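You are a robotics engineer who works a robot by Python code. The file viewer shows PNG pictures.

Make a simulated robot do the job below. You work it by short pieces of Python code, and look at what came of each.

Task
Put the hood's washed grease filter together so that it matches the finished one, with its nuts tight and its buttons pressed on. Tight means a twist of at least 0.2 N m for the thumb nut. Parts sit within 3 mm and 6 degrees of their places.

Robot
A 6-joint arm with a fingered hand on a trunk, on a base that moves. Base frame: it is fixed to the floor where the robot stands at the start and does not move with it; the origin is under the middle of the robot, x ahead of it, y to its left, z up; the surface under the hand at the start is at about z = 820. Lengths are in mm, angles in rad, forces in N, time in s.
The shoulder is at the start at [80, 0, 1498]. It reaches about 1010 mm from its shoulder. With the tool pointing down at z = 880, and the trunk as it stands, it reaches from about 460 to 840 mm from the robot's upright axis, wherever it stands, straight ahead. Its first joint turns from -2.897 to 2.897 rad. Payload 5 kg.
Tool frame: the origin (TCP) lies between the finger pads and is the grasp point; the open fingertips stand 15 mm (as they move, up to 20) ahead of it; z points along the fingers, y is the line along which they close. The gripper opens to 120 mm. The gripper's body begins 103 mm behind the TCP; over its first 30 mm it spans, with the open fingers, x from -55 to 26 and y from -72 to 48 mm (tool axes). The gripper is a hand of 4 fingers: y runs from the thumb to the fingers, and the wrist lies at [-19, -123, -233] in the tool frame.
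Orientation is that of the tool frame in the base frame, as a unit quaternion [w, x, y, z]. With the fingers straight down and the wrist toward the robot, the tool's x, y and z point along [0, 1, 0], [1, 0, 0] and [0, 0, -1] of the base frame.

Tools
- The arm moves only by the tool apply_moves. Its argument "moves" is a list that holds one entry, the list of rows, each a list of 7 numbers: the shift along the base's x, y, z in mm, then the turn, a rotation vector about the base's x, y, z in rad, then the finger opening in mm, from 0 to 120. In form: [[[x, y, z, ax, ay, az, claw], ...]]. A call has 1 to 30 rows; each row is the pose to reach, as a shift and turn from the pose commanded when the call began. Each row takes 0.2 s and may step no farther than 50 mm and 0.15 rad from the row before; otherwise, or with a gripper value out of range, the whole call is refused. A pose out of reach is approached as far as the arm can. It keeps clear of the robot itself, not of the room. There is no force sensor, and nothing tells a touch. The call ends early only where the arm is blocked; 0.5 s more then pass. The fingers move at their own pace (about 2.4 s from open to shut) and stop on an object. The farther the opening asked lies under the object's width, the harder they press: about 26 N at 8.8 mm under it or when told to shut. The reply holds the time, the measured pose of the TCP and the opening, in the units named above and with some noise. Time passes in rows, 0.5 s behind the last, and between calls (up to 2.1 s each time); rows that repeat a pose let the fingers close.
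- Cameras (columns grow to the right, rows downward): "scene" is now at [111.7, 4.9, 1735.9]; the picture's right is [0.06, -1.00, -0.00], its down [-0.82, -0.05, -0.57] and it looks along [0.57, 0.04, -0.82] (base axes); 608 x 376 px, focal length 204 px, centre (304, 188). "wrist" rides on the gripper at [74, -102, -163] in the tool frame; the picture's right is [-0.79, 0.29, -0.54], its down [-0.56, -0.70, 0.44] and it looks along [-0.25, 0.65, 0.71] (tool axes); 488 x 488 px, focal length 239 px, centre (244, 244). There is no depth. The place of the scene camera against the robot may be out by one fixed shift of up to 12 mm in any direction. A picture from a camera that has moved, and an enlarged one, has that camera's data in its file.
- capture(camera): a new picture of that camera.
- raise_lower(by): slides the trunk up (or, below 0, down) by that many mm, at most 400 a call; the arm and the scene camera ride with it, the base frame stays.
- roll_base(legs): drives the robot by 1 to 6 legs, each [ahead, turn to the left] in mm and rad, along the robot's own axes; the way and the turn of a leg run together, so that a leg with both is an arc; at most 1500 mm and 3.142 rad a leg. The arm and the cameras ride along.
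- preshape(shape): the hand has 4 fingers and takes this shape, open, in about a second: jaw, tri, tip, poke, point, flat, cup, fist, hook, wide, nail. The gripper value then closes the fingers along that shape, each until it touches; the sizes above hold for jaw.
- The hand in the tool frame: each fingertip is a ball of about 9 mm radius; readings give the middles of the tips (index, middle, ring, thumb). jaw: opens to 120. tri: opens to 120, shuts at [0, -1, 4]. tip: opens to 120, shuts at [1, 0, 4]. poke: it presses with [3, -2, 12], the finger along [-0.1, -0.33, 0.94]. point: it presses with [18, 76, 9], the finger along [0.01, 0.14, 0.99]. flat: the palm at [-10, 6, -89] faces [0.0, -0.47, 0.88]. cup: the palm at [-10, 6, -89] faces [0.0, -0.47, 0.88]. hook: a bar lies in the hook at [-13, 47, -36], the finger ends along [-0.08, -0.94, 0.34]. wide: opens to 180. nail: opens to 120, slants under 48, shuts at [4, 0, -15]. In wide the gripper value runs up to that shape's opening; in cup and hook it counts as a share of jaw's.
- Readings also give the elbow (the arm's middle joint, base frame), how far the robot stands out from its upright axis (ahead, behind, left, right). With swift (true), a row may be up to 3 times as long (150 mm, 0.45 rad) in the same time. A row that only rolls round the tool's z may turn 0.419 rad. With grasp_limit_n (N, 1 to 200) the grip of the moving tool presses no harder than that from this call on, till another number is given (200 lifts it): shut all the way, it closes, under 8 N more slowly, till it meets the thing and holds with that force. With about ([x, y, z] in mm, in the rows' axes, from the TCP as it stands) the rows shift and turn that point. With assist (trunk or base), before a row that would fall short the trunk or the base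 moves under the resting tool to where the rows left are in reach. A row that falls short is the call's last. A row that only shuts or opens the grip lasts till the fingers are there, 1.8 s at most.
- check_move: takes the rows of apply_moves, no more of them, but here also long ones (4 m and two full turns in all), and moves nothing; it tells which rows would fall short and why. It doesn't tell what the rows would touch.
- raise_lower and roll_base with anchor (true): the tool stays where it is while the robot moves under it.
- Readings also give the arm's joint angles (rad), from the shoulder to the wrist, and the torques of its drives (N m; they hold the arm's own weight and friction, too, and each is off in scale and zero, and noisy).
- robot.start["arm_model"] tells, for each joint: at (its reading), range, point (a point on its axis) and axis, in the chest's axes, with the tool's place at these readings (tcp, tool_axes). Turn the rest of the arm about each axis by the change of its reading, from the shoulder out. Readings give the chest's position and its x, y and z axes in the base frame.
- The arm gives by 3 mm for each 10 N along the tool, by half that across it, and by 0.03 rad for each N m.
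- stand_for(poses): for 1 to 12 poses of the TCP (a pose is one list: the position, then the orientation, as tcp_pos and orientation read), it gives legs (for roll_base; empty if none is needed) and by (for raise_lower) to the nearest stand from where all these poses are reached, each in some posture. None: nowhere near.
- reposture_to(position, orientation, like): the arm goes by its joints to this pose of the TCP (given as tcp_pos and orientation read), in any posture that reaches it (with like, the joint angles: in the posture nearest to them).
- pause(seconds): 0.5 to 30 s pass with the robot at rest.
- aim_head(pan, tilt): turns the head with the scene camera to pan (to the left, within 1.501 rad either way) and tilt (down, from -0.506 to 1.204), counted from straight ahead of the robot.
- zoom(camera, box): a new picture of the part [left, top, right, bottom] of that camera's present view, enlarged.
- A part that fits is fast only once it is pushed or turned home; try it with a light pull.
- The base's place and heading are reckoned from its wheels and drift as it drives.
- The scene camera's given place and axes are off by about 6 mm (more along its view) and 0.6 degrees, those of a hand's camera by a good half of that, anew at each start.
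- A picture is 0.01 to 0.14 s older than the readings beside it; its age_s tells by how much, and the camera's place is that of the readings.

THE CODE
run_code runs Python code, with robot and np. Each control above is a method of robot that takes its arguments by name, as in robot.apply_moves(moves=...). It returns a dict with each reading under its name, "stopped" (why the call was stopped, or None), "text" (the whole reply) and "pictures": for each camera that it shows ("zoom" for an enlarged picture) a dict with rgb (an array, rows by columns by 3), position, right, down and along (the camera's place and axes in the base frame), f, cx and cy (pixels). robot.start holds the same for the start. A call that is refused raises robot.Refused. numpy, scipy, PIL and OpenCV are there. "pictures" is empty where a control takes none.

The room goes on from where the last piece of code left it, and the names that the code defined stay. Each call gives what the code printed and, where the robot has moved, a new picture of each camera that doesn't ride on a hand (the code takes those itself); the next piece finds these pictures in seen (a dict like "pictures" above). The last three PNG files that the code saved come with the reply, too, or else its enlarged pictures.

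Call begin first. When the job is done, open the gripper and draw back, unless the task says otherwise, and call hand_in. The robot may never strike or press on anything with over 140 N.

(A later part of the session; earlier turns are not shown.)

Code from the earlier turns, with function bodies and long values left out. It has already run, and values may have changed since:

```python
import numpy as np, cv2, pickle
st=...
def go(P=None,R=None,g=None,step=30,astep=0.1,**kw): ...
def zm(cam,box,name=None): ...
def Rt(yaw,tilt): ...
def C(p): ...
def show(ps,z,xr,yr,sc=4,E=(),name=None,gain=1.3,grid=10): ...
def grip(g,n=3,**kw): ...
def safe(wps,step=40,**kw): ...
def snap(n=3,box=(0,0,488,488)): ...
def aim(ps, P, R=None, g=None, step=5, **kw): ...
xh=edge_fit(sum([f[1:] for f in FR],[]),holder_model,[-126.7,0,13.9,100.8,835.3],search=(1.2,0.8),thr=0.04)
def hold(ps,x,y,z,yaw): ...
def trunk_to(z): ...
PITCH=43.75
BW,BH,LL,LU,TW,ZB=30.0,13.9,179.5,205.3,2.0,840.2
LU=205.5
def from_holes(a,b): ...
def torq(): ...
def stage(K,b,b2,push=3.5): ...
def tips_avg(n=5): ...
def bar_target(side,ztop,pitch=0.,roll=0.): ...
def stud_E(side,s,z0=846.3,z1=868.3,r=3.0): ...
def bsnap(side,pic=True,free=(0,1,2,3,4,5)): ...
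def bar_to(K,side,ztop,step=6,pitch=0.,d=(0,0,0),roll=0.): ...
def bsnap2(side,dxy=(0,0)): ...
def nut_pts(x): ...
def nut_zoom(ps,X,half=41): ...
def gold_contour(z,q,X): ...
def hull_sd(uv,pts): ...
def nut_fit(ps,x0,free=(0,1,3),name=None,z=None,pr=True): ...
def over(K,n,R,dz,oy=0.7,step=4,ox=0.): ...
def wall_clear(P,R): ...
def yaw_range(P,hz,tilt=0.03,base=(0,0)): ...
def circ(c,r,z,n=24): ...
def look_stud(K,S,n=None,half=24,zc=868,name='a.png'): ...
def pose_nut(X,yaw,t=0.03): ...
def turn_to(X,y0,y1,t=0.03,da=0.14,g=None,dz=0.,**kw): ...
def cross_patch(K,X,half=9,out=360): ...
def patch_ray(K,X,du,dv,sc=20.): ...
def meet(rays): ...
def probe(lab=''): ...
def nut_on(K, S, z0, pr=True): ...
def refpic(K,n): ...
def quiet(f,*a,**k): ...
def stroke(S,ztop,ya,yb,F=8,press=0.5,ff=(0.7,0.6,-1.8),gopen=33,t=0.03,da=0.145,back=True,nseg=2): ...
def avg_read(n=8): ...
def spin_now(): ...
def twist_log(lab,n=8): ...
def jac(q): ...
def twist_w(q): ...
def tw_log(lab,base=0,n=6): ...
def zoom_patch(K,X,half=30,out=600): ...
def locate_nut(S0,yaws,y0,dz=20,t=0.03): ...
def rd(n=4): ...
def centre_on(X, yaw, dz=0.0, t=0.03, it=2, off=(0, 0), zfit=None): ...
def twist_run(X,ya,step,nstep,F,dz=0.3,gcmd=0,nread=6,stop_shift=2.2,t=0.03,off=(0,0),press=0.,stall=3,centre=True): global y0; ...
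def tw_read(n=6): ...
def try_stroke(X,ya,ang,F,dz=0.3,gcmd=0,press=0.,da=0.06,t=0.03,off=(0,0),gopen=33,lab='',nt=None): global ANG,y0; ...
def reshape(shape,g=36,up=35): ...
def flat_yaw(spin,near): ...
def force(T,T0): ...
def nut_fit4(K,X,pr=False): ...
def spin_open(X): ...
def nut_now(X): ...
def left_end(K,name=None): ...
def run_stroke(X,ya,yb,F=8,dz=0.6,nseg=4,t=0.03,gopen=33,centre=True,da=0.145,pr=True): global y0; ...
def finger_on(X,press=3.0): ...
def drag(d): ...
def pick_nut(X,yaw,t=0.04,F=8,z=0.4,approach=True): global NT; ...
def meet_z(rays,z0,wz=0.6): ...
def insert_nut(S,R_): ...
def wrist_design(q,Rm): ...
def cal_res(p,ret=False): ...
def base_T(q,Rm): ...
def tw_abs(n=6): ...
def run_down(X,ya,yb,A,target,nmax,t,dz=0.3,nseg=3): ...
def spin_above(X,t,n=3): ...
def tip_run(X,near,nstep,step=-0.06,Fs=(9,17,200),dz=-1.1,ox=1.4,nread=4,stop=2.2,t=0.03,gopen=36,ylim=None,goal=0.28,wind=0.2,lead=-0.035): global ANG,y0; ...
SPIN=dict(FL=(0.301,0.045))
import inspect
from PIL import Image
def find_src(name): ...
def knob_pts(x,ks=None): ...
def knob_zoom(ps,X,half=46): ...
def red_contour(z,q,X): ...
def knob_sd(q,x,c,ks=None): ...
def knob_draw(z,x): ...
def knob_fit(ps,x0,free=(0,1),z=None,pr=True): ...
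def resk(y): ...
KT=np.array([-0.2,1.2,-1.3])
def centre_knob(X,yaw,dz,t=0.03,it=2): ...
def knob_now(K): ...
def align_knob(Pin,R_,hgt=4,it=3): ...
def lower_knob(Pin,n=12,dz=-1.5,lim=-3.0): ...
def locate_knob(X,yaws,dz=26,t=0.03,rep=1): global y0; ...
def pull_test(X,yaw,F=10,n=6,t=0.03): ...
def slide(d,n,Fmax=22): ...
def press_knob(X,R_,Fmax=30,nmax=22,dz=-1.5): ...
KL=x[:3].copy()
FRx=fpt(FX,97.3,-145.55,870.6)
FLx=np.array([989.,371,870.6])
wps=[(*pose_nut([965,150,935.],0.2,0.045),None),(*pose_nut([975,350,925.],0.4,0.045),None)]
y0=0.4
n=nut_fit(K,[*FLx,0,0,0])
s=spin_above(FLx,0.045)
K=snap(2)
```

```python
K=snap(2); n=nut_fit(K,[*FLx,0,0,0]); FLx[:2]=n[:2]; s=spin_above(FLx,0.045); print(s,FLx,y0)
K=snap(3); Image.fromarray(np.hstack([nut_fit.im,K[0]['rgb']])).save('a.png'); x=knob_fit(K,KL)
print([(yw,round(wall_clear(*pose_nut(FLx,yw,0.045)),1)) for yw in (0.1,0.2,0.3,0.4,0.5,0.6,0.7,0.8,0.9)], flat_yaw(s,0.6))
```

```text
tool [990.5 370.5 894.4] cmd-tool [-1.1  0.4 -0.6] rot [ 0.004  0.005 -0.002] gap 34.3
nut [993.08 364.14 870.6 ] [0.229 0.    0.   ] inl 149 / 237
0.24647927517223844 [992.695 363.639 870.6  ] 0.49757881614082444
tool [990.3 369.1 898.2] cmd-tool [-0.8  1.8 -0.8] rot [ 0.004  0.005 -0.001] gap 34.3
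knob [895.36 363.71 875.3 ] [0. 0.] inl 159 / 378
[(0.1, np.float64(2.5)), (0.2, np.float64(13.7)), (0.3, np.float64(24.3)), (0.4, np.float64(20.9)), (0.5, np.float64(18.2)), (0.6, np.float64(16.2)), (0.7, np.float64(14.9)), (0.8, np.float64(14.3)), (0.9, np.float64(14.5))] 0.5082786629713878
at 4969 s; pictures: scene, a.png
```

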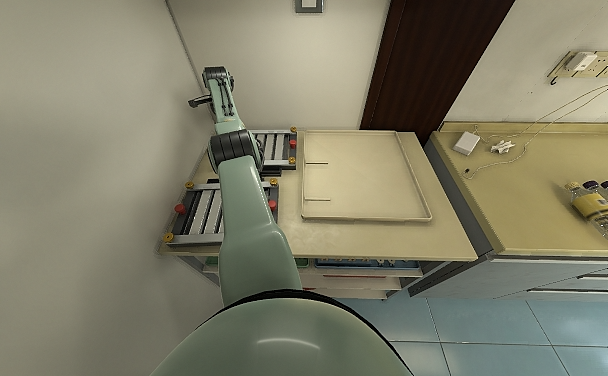

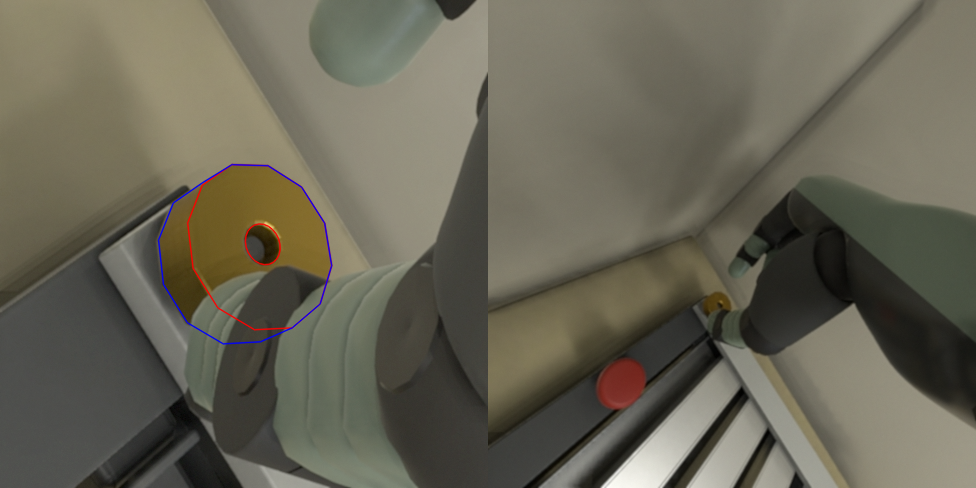

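```python
K=quiet(snap,n=1); aim(K,*pose_nut(FLx+[0,0,28],y0,0.045),step=5)
d,L=tip_run(FLx,0.55,5,t=0.045,ylim=0.16,ox=1.6,goal=0.26,wind=0.19)
```

```text
start yaw 0.474 spin 0.247 (near view 0.243 ) in tool [ 1.8  1.2 -0.7] ok
 0.00 nut  0.000 twist -0.011 F [ 0.5 -1.5 -0.5] in tool [2.1 0.6] off line 1.4 tips x 1.2 0.2
 0.00 nut -0.001 twist  0.044 F [ 1.6 -1.4 -0.4] in tool [2.5 0.6] off line 1.2 tips x 2.1 0.5
 0.00 nut -0.003 twist  0.014 F [ 1.3 -1.6 -0.5] in tool [2.1 0.7] off line 1.5 tips x 0.7 0.5
-0.06 nut -0.008 twist  0.079 F [-1.3 -1.6 -0.1] in tool [2.2 0.8] off line 0.8 tips x 2.7 0.0
-0.12 nut -0.008 twist  0.101 F [-0.2 -2.7  0.8] in tool [2.4 0.6] off line 1.2 tips x 2.7 -0.3
-0.18 nut -0.016 twist  0.305 F [-0.5 -2.9  0. ] in tool [3.1 0.7] off line 1.8 tips x 2.7 0.0
-0.24 nut -0.004 twist  0.143 F [ 7.3 -0.  -0.1] in tool [7.8 1. ] off line 6.3 tips x 0.4 2.6
SLIPPED OFF
at 5007 s; pictures: scene, a.png
```

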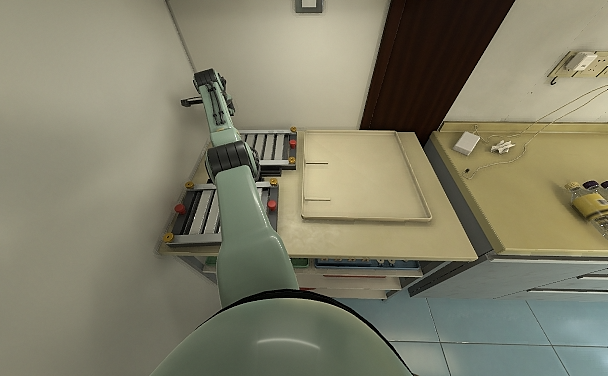

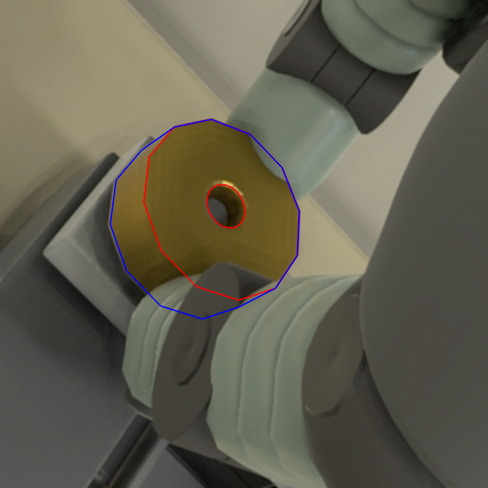

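```python
K=snap(2); n=nut_fit(K,[*FLx,0,0,0]); FLx[:2]=n[:2]; s=spin_above(FLx,0.045); print(s,FLx,y0); i0=nut_fit.im
K=snap(3); x=knob_fit(K,KL); KL=x[:3].copy()
go(st.P+[-10,-5,40],step=12,quiet=True)
NLx=np.array([2*KL[0]-FLx[0],2*KL[1]-FLx[1],870.6]); print(NLx)
safe([(*pose_nut([900,350,940.],0.7,0.045),None)],step=25); y0=0.7
trunk_to(1260)
print(yaw_range(NLx,1260,0.045),[(yw,round(wall_clear(*pose_nut(NLx,yw,0.045)),1)) for yw in (0.1,0.2,0.3,0.4,0.6,0.8,1.0)])
safe([(*pose_nut(NLx+[0,0,60],0.7,0.045),None),(*pose_nut(NLx+[0,0,30],0.7,0.045),None)],step=20)
K=snap(2); n=nut_fit(K,[*NLx,0,0,0]); NLx[:2]=n[:2]; s=spin_above(NLx,0.045); print(s,NLx,flat_yaw(s,0.8))
Image.fromarray(np.hstack([i0,nut_fit.im])).save('a.png')
```

```text
tool [992.1 361.8 894.3] cmd-tool [-0.4  0.4  0.6] rot [ 0.005 -0.    -0.   ] gap 35.4
nut [992.67 364.33 870.6 ] [0.251 0.    0.   ] inl 185 / 244
0.24792486844991599 [993.042 364.096 870.6  ] 0.2341546844616781
tool [992.  362.  898.8] cmd-tool [-0.3  0.3 -0.2] rot [0.006 0.001 0.001] gap 35.4
knob [895.58 364.14 875.3 ] [0. 0.] inl 163 / 383
[798.114 364.174 870.6  ]
chest [100.7, 41.3, 1256.6] None
[(0.2, 2.2)] [(0.1, np.float64(2.0)), (0.2, np.float64(13.2)), (0.3, np.float64(24.8)), (0.4, np.float64(36.9)), (0.6, np.float64(42.8)), (0.8, np.float64(38.7)), (1.0, np.float64(36.7))]
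tool [798.5 362.6 900.4] cmd-tool [-0.   1.1  0.6] rot [ 0.002  0.002 -0.003] gap 35.5
nut [797.73 365.42 870.6 ] [0.15 0.   0.  ] inl 157 / 244
0.15206237852220633 [797.67  365.385 870.6  ] 0.9374605419196546
at 5020 s; pictures: scene, a.png
```

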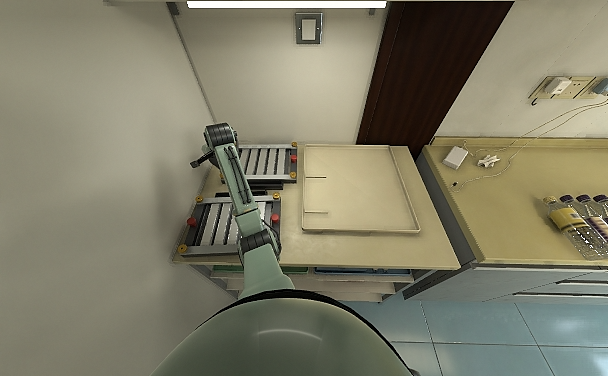

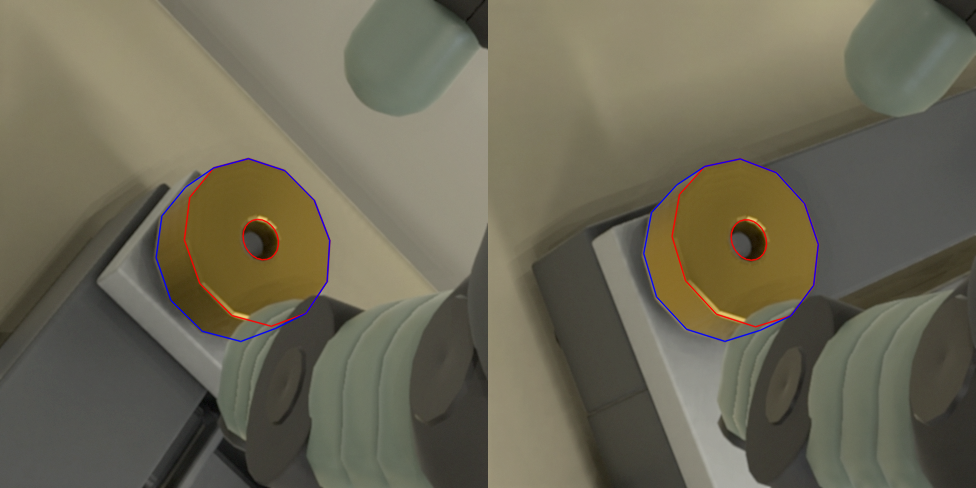

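```python
s_=inspect.getsource(tip_run).replace('def tip_run','def tip_test').replace("if k>2 and np.mean(L[-3:])*-np.sign(step)>goal: why='goal'; break","if k>1 and v>goal: why='goal'; break")
exec(s_); ANG=0
d,L=tip_test(NLx,0.9,8,step=-0.05,t=0.045,ylim=0.35,ox=1.3,goal=0.26,wind=0.19)
```

```text
start yaw 0.903 spin 0.153 (near view 0.146 ) in tool [ 2.  -0.5 -0.5] ok
 0.00 nut  0.000 twist  0.041 F [ 0.8 -0.1  0.5] in tool [ 2.2 -0.5] off line 1.2 tips x 1.8 0.2
 0.00 nut  0.005 twist  0.062 F [ 0.7 -0.2  0.3] in tool [ 2.2 -0.3] off line 1.9 tips x 0.4 0.3
 0.00 nut  0.003 twist  0.005 F [ 0.5 -0.6 -0.7] in tool [ 2.2 -0.3] off line 1.6 tips x 1.0 0.3
-0.05 nut -0.004 twist  0.041 F [ 0.1 -0.9  0.2] in tool [ 2.3 -0.6] off line 1.0 tips x 2.3 0.3
-0.10 nut -0.005 twist  0.182 F [ 0.1 -0.8 -1.8] in tool [ 2.4 -0.7] off line 1.4 tips x 2.3 -0.3
-0.15 nut -0.015 twist  0.195 F [ 0.1 -1.1  0.2] in tool [ 2.8 -0.8] off line 1.5 tips x 2.4 0.2
-0.20 nut -0.034 twist  0.182 F [ 7.9 -0.3 -0.1] in tool [6.3 0.9] off line 4.0 tips x 1.0 3.5
SLIPPED OFF
at 5056 s; pictures: scene, a.png
```

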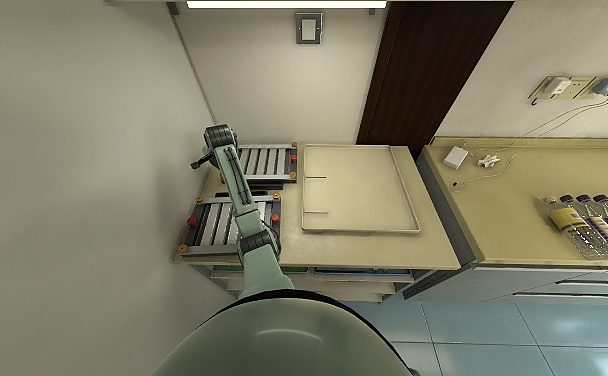

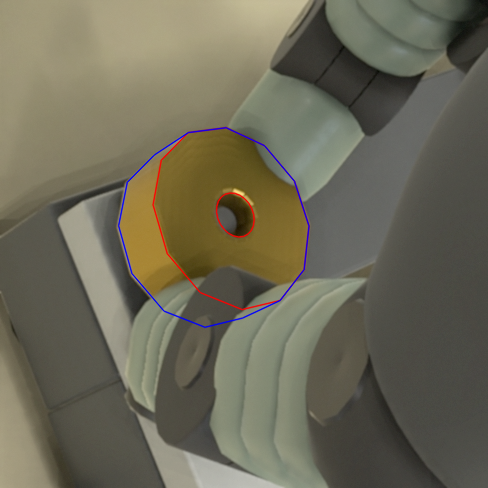

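```python
K=snap(2); n=nut_fit(K,[*NLx,0,0,0]); NLx[:2]=n[:2]; s=spin_above(NLx,0.045); print(s,NLx)
K=quiet(snap,n=1); aim(K,*pose_nut(NLx+[0,0,28],y0,0.045),step=5)
d,L=tip_test(NLx,0.9,8,step=-0.05,t=0.045,ylim=0.35,ox=0.95,goal=0.26,wind=0.21)
```

```text
tool [798.8 363.6 895.2] cmd-tool [-0.2  0.9 -1.2] rot [-0.002  0.002 -0.001] gap 34.2
nut [797.42 365.69 870.6 ] [0.107 0.    0.   ] inl 136 / 249
0.11441532997040658 [797.417 365.7   870.6  ]
start yaw 0.867 spin 0.117 (near view 0.106 ) in tool [ 1.7 -0.3 -0.8] ok
 0.00 nut  0.000 twist -0.056 F [-0.9  1.4  1.3] in tool [1.4 0.8] off line 0.6 tips x 1.0 0.7
 0.00 nut -0.005 twist -0.043 F [0.1 1.2 1.5] in tool [1.9 0.6] off line 0.7 tips x 1.7 0.7
SLIPPED OFF
at 5088 s; pictures: scene, a.png
```

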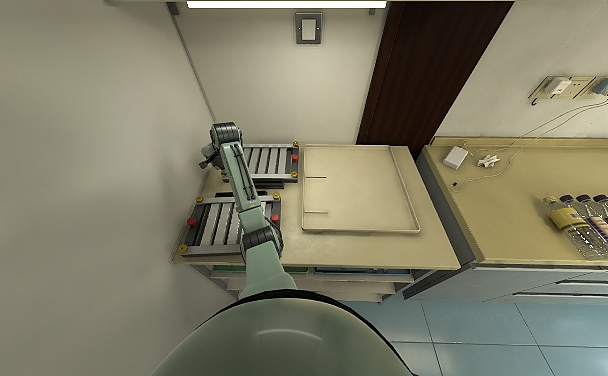

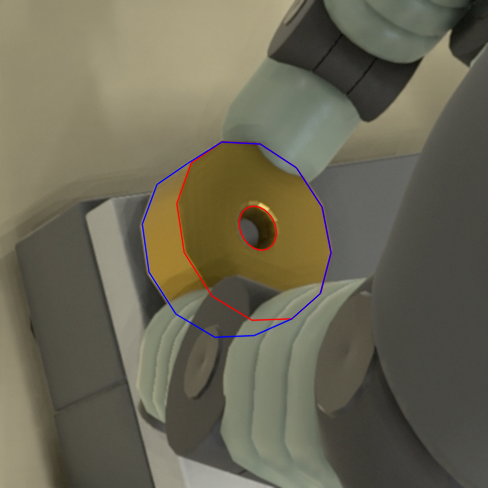

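```python
K=snap(2); n=nut_fit(K,[*NLx,0,0,0]); NLx[:2]=n[:2]; 
K=quiet(snap,n=1); aim(K,*pose_nut(NLx+[0,0,28],y0,0.045),step=5)
s=spin_above(NLx,0.045); print(s,NLx); Image.fromarray(nut_fit.im).save('a.png'); zm('scene',[170,120,340,225],'s.png')
```

```text
tool [798.8 364.7 893.6] cmd-tool [ 0.1  0.1 -0.5] rot [ 0.001 -0.001  0.004] gap 36.8
nut [804.29 361.25 870.6 ] [0.087 0.    0.   ] inl 125 / 242
0.09518470630731614 [803.955 361.222 870.6  ]
at 5091 s; pictures: scene, a.png, s.png
```

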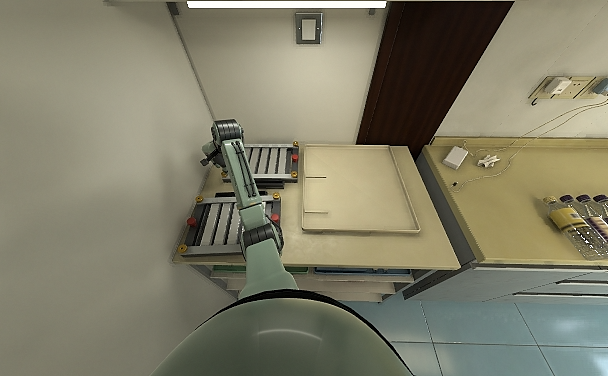

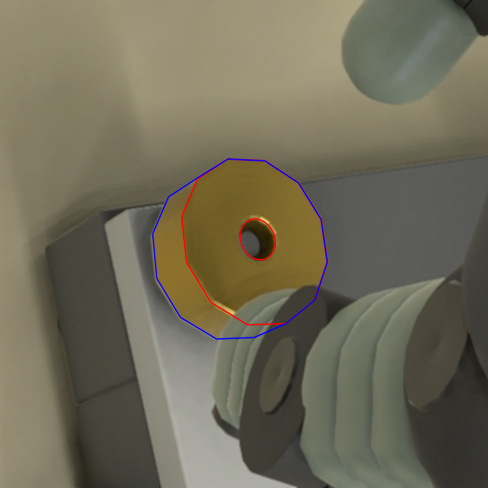

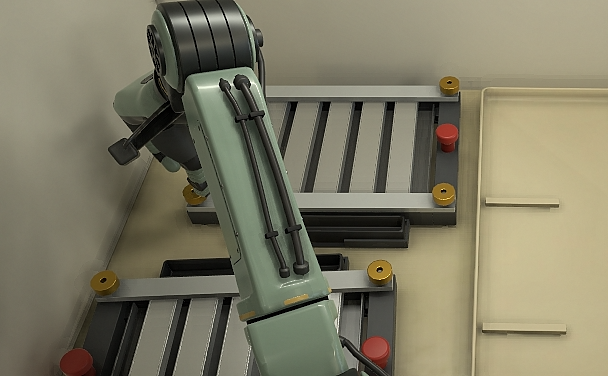

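```python
d,L=tip_test(NLx,0.85,10,step=-0.04,t=0.045,ylim=0.35,ox=1.25,goal=0.26,wind=0.21,lead=-0.02)
```

```text
start yaw 0.861 spin 0.096 (near view 0.098 ) in tool [ 1.9  0.2 -1. ] ok
 0.00 nut  0.000 twist -0.044 F [ 0.4 -0.1  0.6] in tool [2.  0.1] off line 1.3 tips x 1.7 -0.3
 0.00 nut -0.000 twist -0.039 F [-0.2  0.   1. ] in tool [1.9 0.2] off line 1.7 tips x 0.7 -0.3
 0.00 nut -0.001 twist -0.064 F [-0.5  0.6  0.3] in tool [1.8 0.3] off line 1.6 tips x 0.7 -0.3
-0.04 nut -0.010 twist  0.027 F [-0.4  0.2  2.2] in tool [1.9 0.3] off line 1.0 tips x 2.2 -0.4
-0.08 nut -0.008 twist  0.100 F [-0.2 -0.2  1.7] in tool [ 2.3 -0.2] off line 1.0 tips x 2.2 0.4
SLIPPED OFF
at 5123 s; pictures: scene, a.png
```

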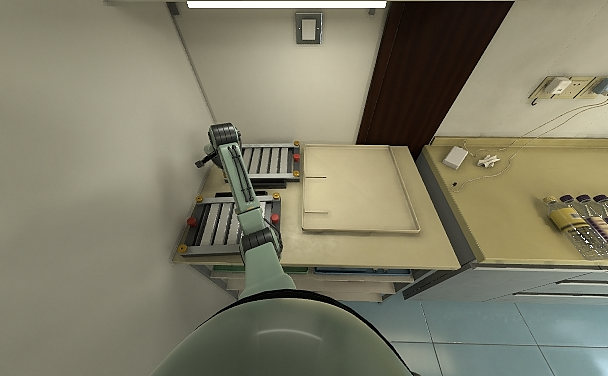

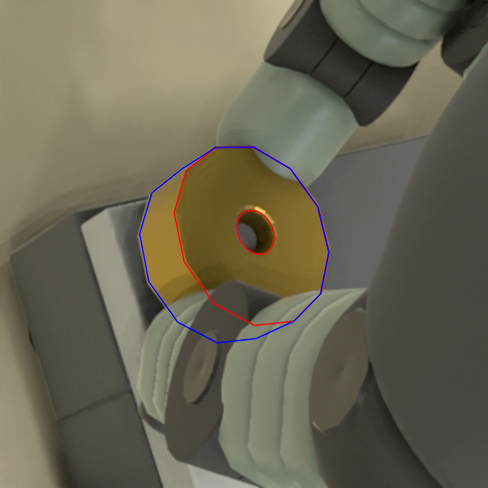

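```python
K=snap(2); n=nut_fit(K,[*NLx,0,0,0]); NLx[:2]=n[:2]; 
K=quiet(snap,n=1); aim(K,*pose_nut(NLx+[0,0,28],y0,0.045),step=5)
s=spin_above(NLx,0.045); print(s,NLx); Image.fromarray(nut_fit.im).save('a.png'); zm('scene',[170,120,340,225],'s.png')
```

```text
tool [804.5 359.6 893.5] cmd-tool [ 0.3 -0.2  0.2] rot [-0.001  0.002  0.002] gap 35.1
nut [801.27 353.09 870.6 ] [0.121 0.    0.   ] inl 145 / 272
0.11963009204710155 [801.973 353.128 870.6  ]
at 5127 s; pictures: scene, a.png, s.png
```

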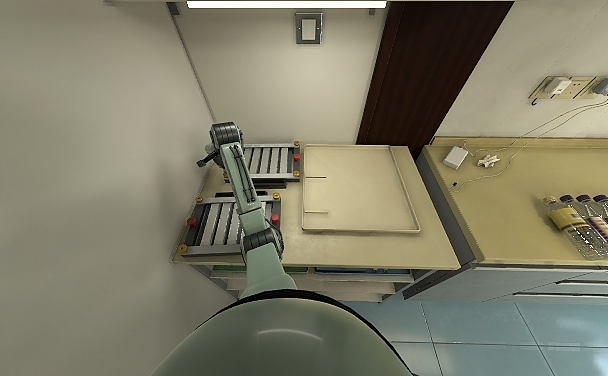

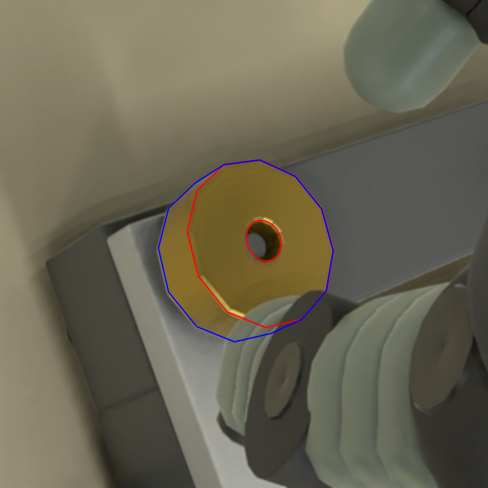

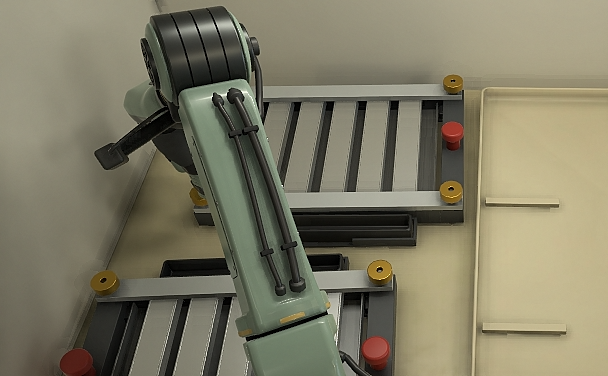

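```python
print([(yw,round(wall_clear(*pose_nut(NLx,yw,0.045)),1)) for yw in (0.0,0.05,0.1,0.2,0.3)])
d,L=tip_test(NLx,0.4,5,step=-0.055,t=0.045,ylim=0.06,ox=1.45,goal=0.25,wind=0.21)
```

```text
[(0.0, np.float64(2.5)), (0.05, np.float64(7.7)), (0.1, np.float64(13.0)), (0.2, np.float64(24.2)), (0.3, np.float64(35.9))]
start yaw 0.349 spin 0.122 (near view 0.123 ) in tool [ 2.1 -0.2 -1.1] ok
 0.00 nut  0.000 twist -0.005 F [0.8 2.8 1.1] in tool [ 2.3 -0.1] off line 1.4 tips x 1.9 -0.1
 0.00 nut  0.000 twist -0.056 F [0.5 2.5 1. ] in tool [ 2.2 -0.2] off line 1.6 tips x 1.4 -0.1
 0.00 nut -0.001 twist  0.034 F [1.  2.8 0.3] in tool [2.4 0.1] off line 1.4 tips x 1.7 0.3
-0.05 nut -0.011 twist  0.052 F [0.5 2.1 1.5] in tool [2.3 0.1] off line 1.6 tips x 1.7 -0.2
-0.11 nut -0.024 twist  0.238 F [0.3 1.1 1.2] in tool [ 2.5 -0.1] off line 1.7 tips x 1.7 -0.2
-0.16 nut -0.019 twist  0.233 F [-0.   0.7  1. ] in tool [ 2.7 -0.1] off line 1.9 tips x 1.7 -0.2
-0.22 nut -0.008 twist  0.154 F [9.7 2.9 1.2] in tool [ 7.9 -0. ] off line 5.0 tips x 2.8 2.9
SLIPPED OFF
at 5166 s; pictures: scene, a.png
```

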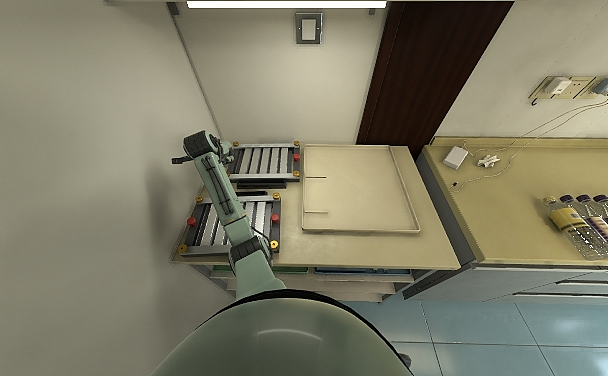

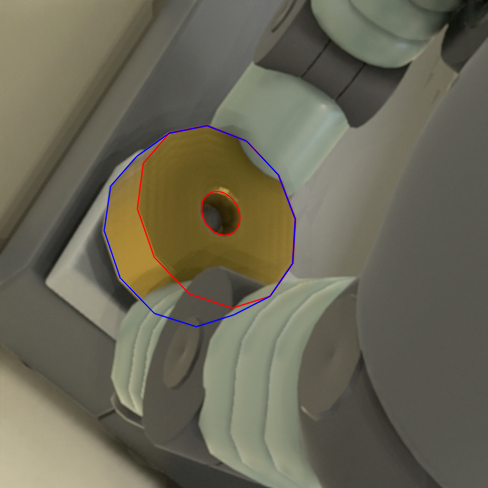

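```python
K=snap(2); n=nut_fit(K,[*NLx,0,0,0]); NLx[:2]=n[:2]; s=spin_above(NLx,0.045); print(s,NLx); SPIN['NL']=s; i0=nut_fit.im
go(st.P+[0,-10,40],step=12,quiet=True)
NRx=np.array([NLx[0]+3,NLx[1]-291.1,870.6])
safe([(*pose_nut([NRx[0],200,940.],0.2,0.045),None),(*pose_nut(NRx+[0,0,60],0.1,0.045),None)],step=25); y0=0.1
trunk_to(1300); print(yaw_range(NRx,1300,0.045))
safe([(*pose_nut(NRx+[0,0,31],0.1,0.045),None)],step=12)
K=snap(2); n=nut_fit(K,[*NRx,0,0,0]); NRx[:2]=n[:2]
K=quiet(snap,n=1); aim(K,*pose_nut(NRx+[0,0,28],y0,0.045),step=5)
s=spin_above(NRx,0.045); print(s,NRx,flat_yaw(s,0.1))
Image.fromarray(np.hstack([i0,nut_fit.im])).save('a.png')
```

```text
tool [802.8 350.9 894.8] cmd-tool [-0.2 -0.1 -0.8] rot [-0.001 -0.    -0.001] gap 32.0
nut [802.61 352.93 870.6 ] [0.123 0.    0.   ] inl 146 / 246
0.12391005422857827 [801.663 352.207 870.6  ]
chest [101.8, 41.7, 1300.1] None
[(-1.5, 1.8)]
tool [804.3  60.5 901.7] cmd-tool [ 0.4 -0.   0.3] rot [-0.001 -0.003  0.005] gap 32.0
nut [801.64  59.91 870.6 ] [0.066 0.    0.   ] inl 120 / 242
0.06768305558840322 [802.375  60.868 870.6  ] 0.3294824433875526
at 5179 s; pictures: scene, a.png
```

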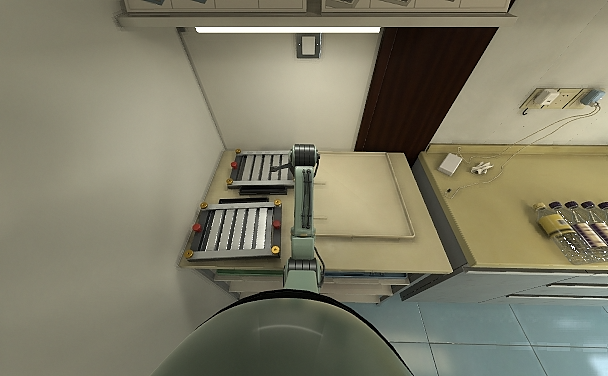

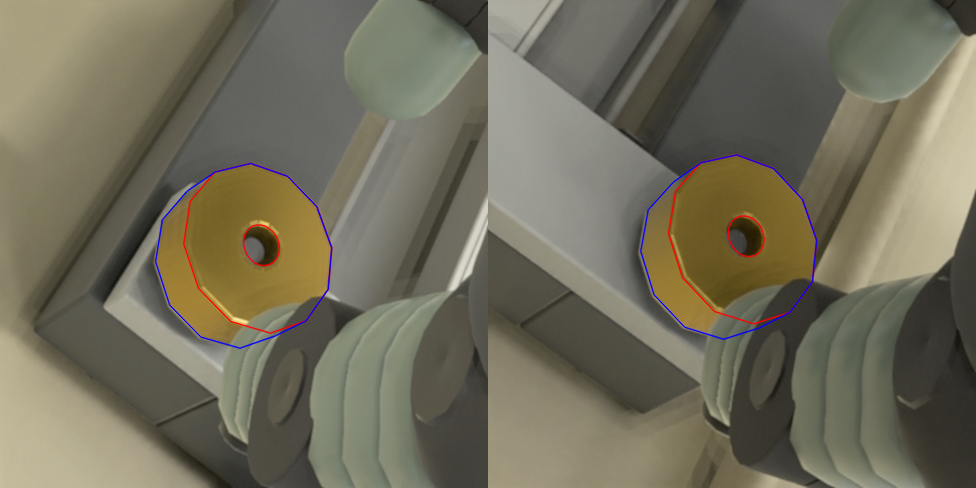

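```python
grip(36,grasp_limit_n=30); ANG=0
d,L=tip_test(NRx,0.35,6,step=-0.055,t=0.045,ylim=-0.3,ox=1.4,goal=0.24,wind=0.19)
```

```text
gap 32.0 tips [0.2, 26.8, 5.0] [-0.2, -28.0, 3.7] tcp [801.8, 60.5, 899.5]
start yaw 0.292 spin 0.065 (near view 0.078 ) in tool [ 2.2 -0.  -1. ] ok
 0.00 nut  0.000 twist  0.008 F [ 0.3 -1.8 -1.5] in tool [ 2.2 -0.3] off line 2.2 tips x 0.4 -0.4
ended by drift | d 0.008 ANG 0.008 spin 0.074 zero -0.001 nut at [801.8  61. ]
at 5198 s; pictures: scene, a.png
```

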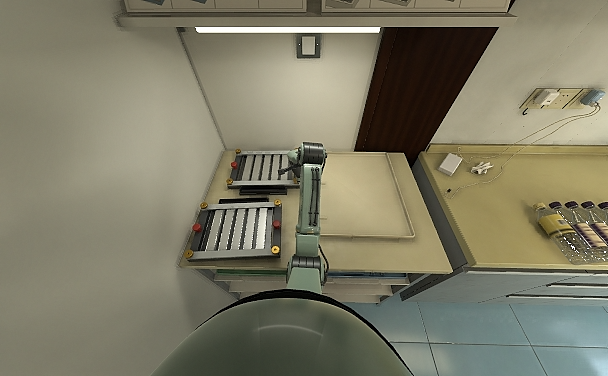

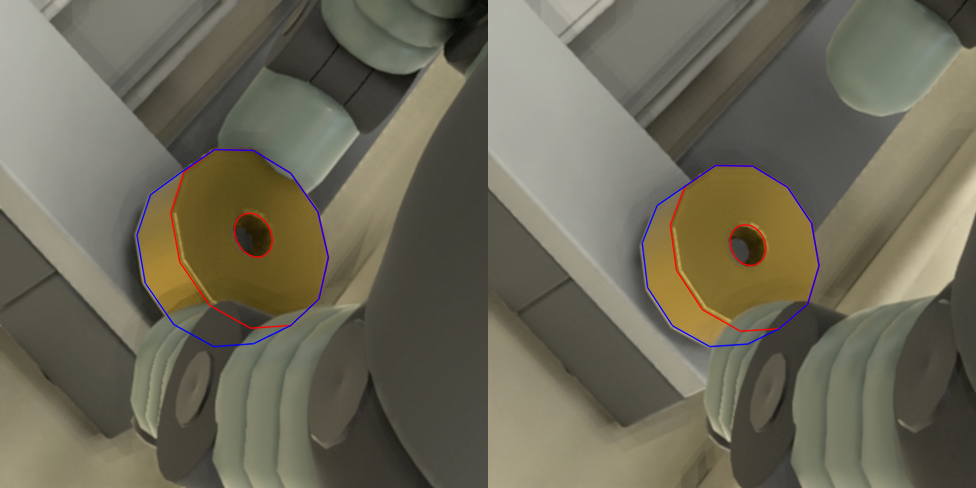

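```python
d,L=tip_test(NRx,0.35,6,step=-0.055,t=0.045,ylim=-0.3,ox=1.25,goal=0.235,wind=0.19,stop=2.5)
```

```text
start yaw 0.308 spin 0.081 (near view 0.091 ) in tool [ 2.1 -0.2 -1.4] ok
 0.00 nut  0.000 twist -0.041 F [ 0.3 -3.2 -0.7] in tool [ 1.9 -0.5] off line 1.1 tips x 1.2 0.4
 0.00 nut -0.001 twist -0.035 F [ 0.7 -2.9 -0.1] in tool [ 2.  -0.5] off line 1.4 tips x 1.8 -0.5
 0.00 nut  0.007 twist  0.084 F [ 1.5 -2.1  0.5] in tool [ 2.7 -0.7] off line 1.2 tips x 3.5 -0.5
-0.05 nut -0.009 twist  0.005 F [ 1.4 -3.3 -0.4] in tool [ 2.6 -0.4] off line 0.6 tips x 3.5 0.5
-0.11 nut -0.030 twist  0.081 F [ 0.7 -4.1 -0. ] in tool [3.  0.3] off line -0.2 tips x 5.2 1.2
-0.16 nut -0.129 twist  0.240 F [ 1.1 -2.9 -0.3] in tool [ 2.8 -0.8] off line 1.7 tips x 1.3 1.0
ended by goal | d -0.104 ANG -0.096 spin 0.501 zero -0.061 nut at [801.7  60.4]
at 5232 s; pictures: scene, a.png
```

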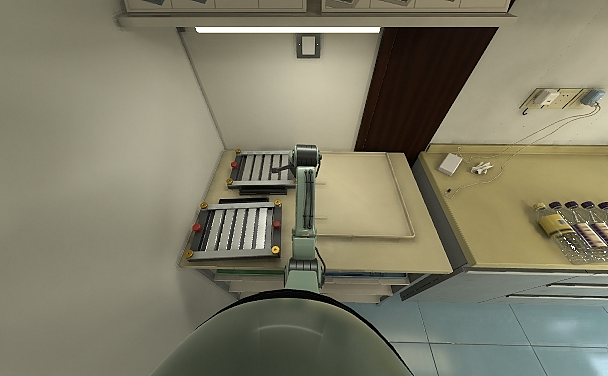

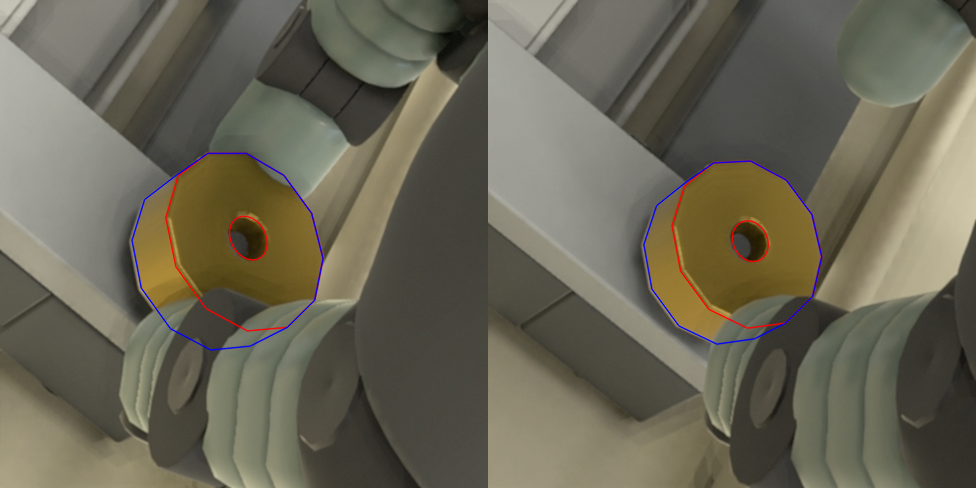

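```python
SPIN['NR']=0.501
go(st.P+[0,0,45],step=15,quiet=True)
r=robot.preshape(shape='tri'); st.g=120; st.last=r; quiet(grip,38); NT=KT.copy()
trunk_to(1230)
KL=np.array([899.,352,875.3])
safe([(*pose_nut([860,200,940.],0.7,0.03),None),(*pose_nut(KL+[0,0,55],1.0,0.03),None),(*pose_nut(KL+[0,0,30],1.0,0.03),None)],step=25); y0=1.0
x,K=centre_knob(KL,1.0,10,it=1); x,K=centre_knob(x[:3],1.0,-1.5,it=2); KL=x[:3].copy()
Pe,Re=K[0]['tool']; print('in tool',(Re.T@(x[:3]-Pe)).round(1)); Image.fromarray(knob_fit.im).save('a.png')
```

```text
chest [100.8, 41.0, 1230.8] None
  knob [900.5 353.1] err [  1.7   0.2 -21. ]
  knob [900.  353.1] err [-0.1  0.8 -0.1]
  knob [900.1 353.2] err [ -0.2   0.7 -11.7]
  knob [900.8 352.2] err [-1.1 -0.9  1.2]
  knob [901.4 352.8] err [ 1.2 -0.1 -0.5]
in tool [-1.3  1.8 -2.3]
at 5247 s; pictures: scene, a.png
```

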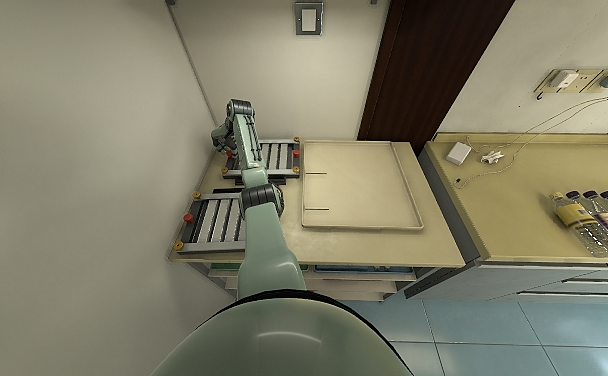

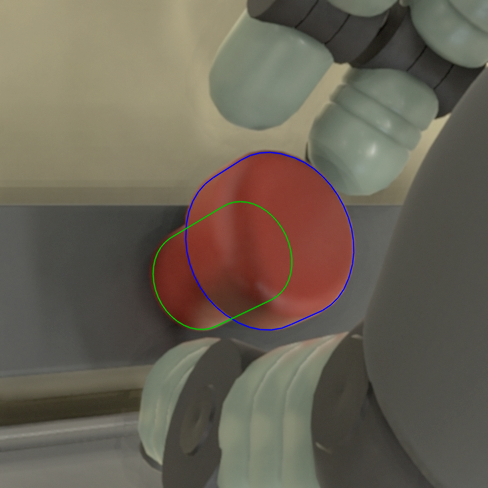

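```python
def slide_to(X,G,nmax=16):
    go(st.P+[0.6,0,0],step=1,quiet=True) if False else None
    quiet(grip,0,grasp_limit_n=10); quiet(grip,0,grasp_limit_n=200)
    P0,T0,_,_=rd(2); c0=st.P-P0; K=quiet(snap,n=1); x=knob_fit(K,X,pr=False); off0=(st.P-x[:3])[:2]; G=np.array(G,float); u=(G-x[:2])/np.linalg.norm(G-x[:2])
    for k in range(nmax):
        e=G-x[:2]; al=e@u
        if al<0.8: break
        stp=u*min(3,al+0.5)+np.clip((e-u*al)*0.25,-1,1)
        go(st.P+[*stp,0],step=1.5,quiet=True); P,T,ft,gp=rd(1); K=quiet(snap,n=1); x=knob_fit(K,[*x[:2],X[2]],pr=False); F=force(T,T0)
        print('knob',x[:2].round(1),'lead',(st.P-P-c0).round(1),'F',F.round(1),'gap %.1f'%gp,'thumb',ft[3].round(1))
        if np.hypot(*F[:2])>27 or gp<11 or np.hypot(*(st.P-P-c0)[:2])>16 or abs(ft[3,0])>6: print('stop'); break
    go(np.array([*(x[:2]+off0),st.P[2]]),step=2,quiet=True)
    quiet(grip,38); go(st.P+[0,0,28],step=8,quiet=True)
    K=quiet(snap,n=2); x=knob_fit(K,[*x[:2],X[2]]); Image.fromarray(knob_fit.im).save('a.png'); return x[:3]
go(st.P+[0.7,0,0],step=1,quiet=True)
KL=slide_to(KL,(912.5,372.5))
```

```text
knob [900.5 352.1] lead [2.4 1.8 1. ] F [4.4 4.4 1. ] gap 15.8 thumb [  0.2 -21.3   3.1]
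knob [900.  352.1] lead [3.5 4.2 0.9] F [4.5 7.3 1.2] gap 15.7 thumb [  0.2 -21.3   3.1]
knob [900.7 353.2] lead [3.9 4.6 2.1] F [ 7.9 10.1  1. ] gap 15.7 thumb [ -0.4 -21.3   3.3]
knob [900.8 353.1] lead [4.6 6.1 2.1] F [11.3 12.3 -0.1] gap 16.0 thumb [ -0.1 -23.8   2.6]
knob [903.9 354.7] lead [2.8 7.3 1.9] F [ 9.9 15.3  0.1] gap 15.3 thumb [  0.2 -24.5   2.6]
knob [904.6 356. ] lead [3.9 8.  1.9] F [ 8.6 16.1 -0.9] gap 15.2 thumb [  0.2 -24.5   2.6]
knob [906.3 357.6] lead [2.5 7.8 0.9] F [ 8.  16.6  0. ] gap 14.0 thumb [  0.5 -25.2   4.3]
knob [907.3 359.6] lead [3.1 8.4 0. ] F [ 8.5 17.7  0.5] gap 14.6 thumb [  0.5 -25.2   4.3]
knob [909.1 361.6] lead [2.1 9.6 0.5] F [ 7.1 18.2  0.3] gap 14.5 thumb [ -0.4 -25.5   4. ]
knob [910.2 363. ] lead [ 2.2 10.  -0.2] F [ 7.  19.8  0.2] gap 14.5 thumb [ -0.4 -25.5   4. ]
knob [911.1 366.1] lead [ 2.3 10.2  0.1] F [ 7.7 19.9 -0.7] gap 14.4 thumb [ -0.4 -25.5   4. ]
knob [912.7 367.4] lead [ 1.6 11.5 -0.4] F [ 7.1 19.7 -1.4] gap 14.4 thumb [ -0.4 -25.5   4. ]
knob [914.8 371.2] lead [ 0.4 10.6  0.5] F [ 5.  19.5 -1. ] gap 14.4 thumb [ -0.4 -25.5   4. ]
knob [913.89 371.75 875.3 ] [0. 0.] inl 193 / 250
at 5281 s; pictures: scene, a.png
```

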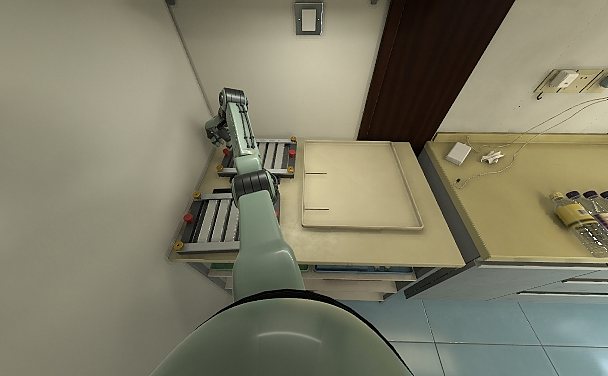

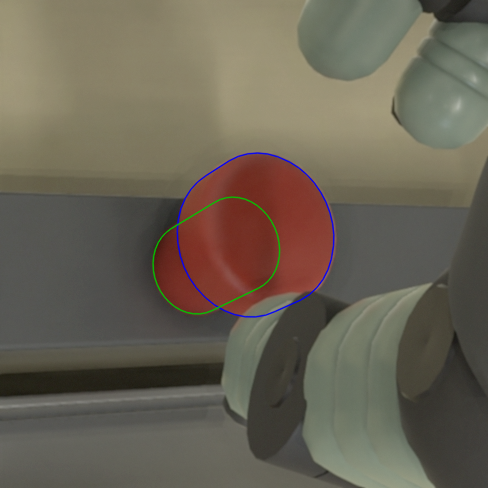

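```python
pull_test(KL,1.0,F=10,n=6); i0=np.array(Image.open('a.png'))
quiet(grip,38); go(st.P+[0,0,50],step=10,quiet=True)
KR=np.array([900.,81,875.3])
safe([(*pose_nut([905,230,935.],0.5,0.03),None),(*pose_nut(KR+[0,0,55],0.0,0.03),None),(*pose_nut(KR+[0,0,30],0.0,0.03),None)],step=25); y0=0.0
x,K=centre_knob(KR,0.0,10,it=1); x,K=centre_knob(x[:3],0.0,-1.5,it=3); KR=x[:3].copy()
Pe,Re=K[0]['tool']; print('in tool',(Re.T@(x[:3]-Pe)).round(1)); Image.fromarray(np.hstack([i0,knob_fit.im])).save('a.png')
```

```text
knob [913.9 371.8] err [ -0.9   1.  -17.1]
  knob [914.8 371.4] err [1.1 0.3 0.1]
  knob [914.8 371.3] err [  1.1   0.3 -10.4]
  knob [915.3 372.3] err [ 0.8  0.4 -2. ]
  knob [913.9 370.6] err [-1.4 -1.1  1.6]
knob [913.16 370.49 876.17] [0. 0.] inl 182 / 276
  cmd up 1.2  hand up 0.0 F [ 0.3  0.4 -0.2] gap 20.2
  cmd up 2.4  hand up 0.2 F [0.3 0.3 1.9] gap 20.4
  cmd up 3.6  hand up 0.1 F [-0.1  0.2  3. ] gap 19.6
  cmd up 4.8  hand up 0.4 F [1.3 1.5 5.6] gap 19.5
knob [912.74 370.79 876.02] [0. 0.] inl 181 / 276
  knob [901.3  78.7] err [  0.1  -1.3 -20.3]
  knob [901.4  79.6] err [ 1.2 -0.3 -0.9]
  knob [901.4  79.6] err [  1.1  -0.3 -12.4]
  knob [901.3  78.8] err [-0.6 -0.4  0.8]
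  knob [900.4  79.6] err [-1.1  0.8  0.5]
  knob [901.1  79.6] err [ 0.  -1.  -0.3]
in tool [-1.2  1.3 -2.5]
at 5313 s; pictures: scene, a.png
```

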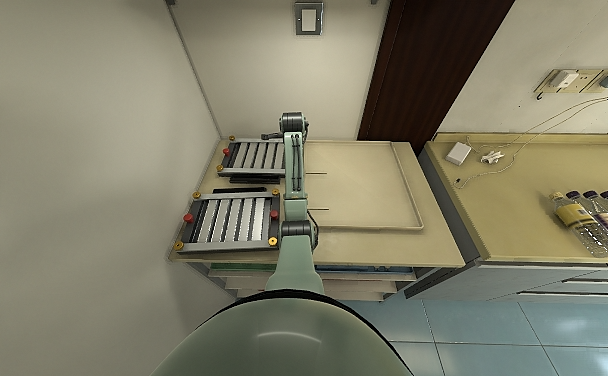

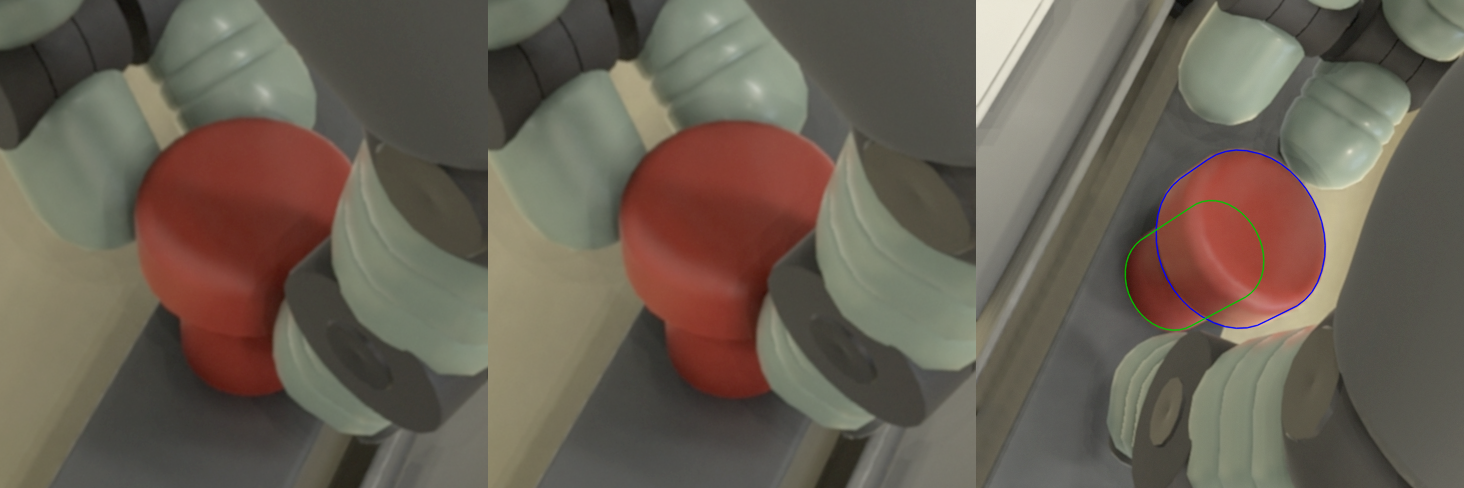

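```python
go(st.P+[0,-0.7,0],step=1,quiet=True)
KR=slide_to(KR,(912.5,80.3))
pull_test(KR,0.0,F=10,n=6)
quiet(grip,38); go(st.P+[0,0,50],step=10,quiet=True)
```

```text
knob [900.2  78.4] lead [ 2.1  0.3 -0.1] F [ 5.4  0.5 -0.2] gap 16.0 thumb [  0.2 -19.3   2.6]
knob [901.3  78.5] lead [ 3.5  0.3 -1. ] F [10.8  0.6 -1.3] gap 15.6 thumb [  0.7 -20.7   2.8]
knob [901.4  79. ] lead [ 4.4 -0.2 -0.9] F [12.2  2.1  0.3] gap 15.2 thumb [ -0.2 -22.3   3.3]
knob [905.1  79.9] lead [ 3.8 -1.  -1.5] F [13.6  1.7 -1.7] gap 15.0 thumb [ -0.2 -22.3   3.3]
knob [906.9  79.8] lead [ 4.5 -0.7 -0.6] F [13.2  0.5 -1.5] gap 15.9 thumb [ -0.2 -22.3   3.3]
knob [910.2  80.8] lead [ 4.8 -2.  -1. ] F [12.2  2.2 -0.2] gap 15.8 thumb [ -0.8 -21.2   3.3]
knob [914.7  79.3] lead [ 3.4 -0.7 -1.2] F [11.9  2.7 -1. ] gap 15.5 thumb [ -0.8 -21.2   3.3]
knob [914.23  79.73 875.3 ] [0. 0.] inl 180 / 250
  knob [913.5  79.4] err [ -1.2   0.1 -16.7]
  knob [914.   79.7] err [ 0.4  0.1 -0.8]
  knob [914.1  79.7] err [  0.5   0.1 -11.3]
  knob [914.8  79.1] err [ 0.1 -0.8 -0.5]
  knob [915.7  80.3] err [-0.  -0.8  0.7]
knob [915.26  80.62 875.93] [0. 0.] inl 158 / 271
  cmd up 1.2  hand up -0.1 F [ 2.5 -0.8  2.6] gap 17.4
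  cmd up 2.4  hand up 0.0 F [ 1.1 -2.1  2.5] gap 17.4
  cmd up 3.6  hand up 0.2 F [ 1.7 -1.7  4.4] gap 17.3
knob [914.04  80.42 875.73] [0. 0.] inl 162 / 271
at 5354 s; pictures: scene, a.png
```

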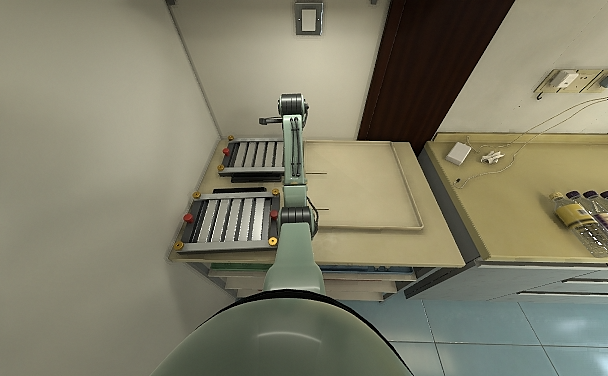

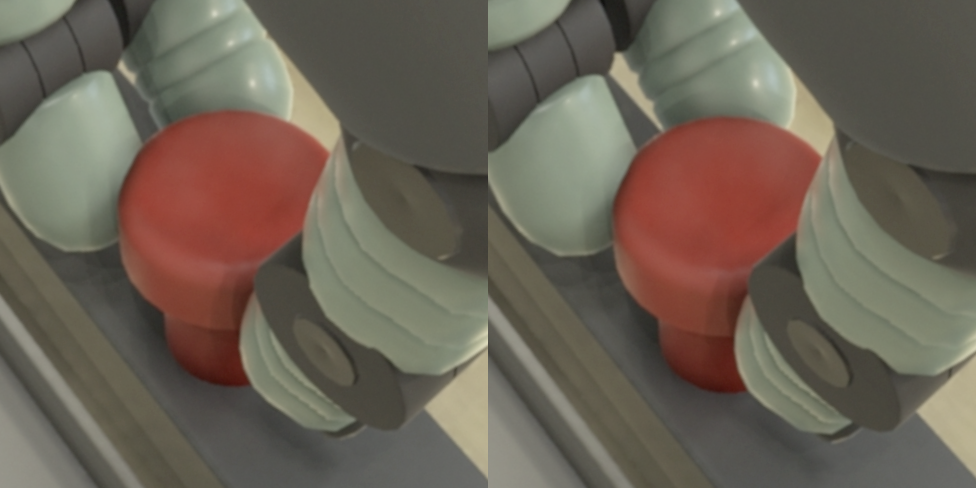

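```python
FX=np.array([913.0,225.7,0.008])
safe([(np.array([880,140,990.]),Rt(0.0,0.03),None)],step=25)
K1=snap(4); print(C(K1[0])['position'])
a=show(K1,843,(740,830),(100,350),5,gain=2.2)
Image.fromarray(a).save('a.png')
b=show(K1,850,(770,1040),(50,400),3.4,gain=1.2,grid=20); Image.fromarray(b).save('b.png')
for n in ['holder_model','cupE','fmodel','teeth_local','baf_local','rimE','topE']:
    print(find_src(n))
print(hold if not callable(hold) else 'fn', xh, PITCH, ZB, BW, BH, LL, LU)
```

```text
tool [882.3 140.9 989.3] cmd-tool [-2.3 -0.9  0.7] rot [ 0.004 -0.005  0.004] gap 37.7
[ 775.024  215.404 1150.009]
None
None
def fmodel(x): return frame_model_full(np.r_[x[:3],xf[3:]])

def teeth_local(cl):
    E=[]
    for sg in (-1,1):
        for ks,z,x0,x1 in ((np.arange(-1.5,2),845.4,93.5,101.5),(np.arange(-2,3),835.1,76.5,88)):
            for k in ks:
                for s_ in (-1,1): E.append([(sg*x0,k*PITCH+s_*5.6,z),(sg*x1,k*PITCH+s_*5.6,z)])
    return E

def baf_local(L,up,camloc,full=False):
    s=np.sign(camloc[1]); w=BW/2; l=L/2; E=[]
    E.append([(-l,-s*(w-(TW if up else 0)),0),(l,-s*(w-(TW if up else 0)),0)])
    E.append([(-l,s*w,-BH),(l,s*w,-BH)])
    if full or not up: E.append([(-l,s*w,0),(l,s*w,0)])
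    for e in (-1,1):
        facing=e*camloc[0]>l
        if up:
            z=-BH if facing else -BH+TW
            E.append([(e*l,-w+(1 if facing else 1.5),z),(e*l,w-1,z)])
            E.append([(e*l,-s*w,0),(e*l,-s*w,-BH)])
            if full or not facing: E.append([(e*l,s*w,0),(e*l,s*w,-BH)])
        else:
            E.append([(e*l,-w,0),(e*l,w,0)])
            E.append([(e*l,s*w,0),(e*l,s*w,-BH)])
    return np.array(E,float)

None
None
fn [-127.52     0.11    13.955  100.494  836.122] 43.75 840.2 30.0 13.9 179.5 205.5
at 5356 s; pictures: scene, a.png, b.png
```

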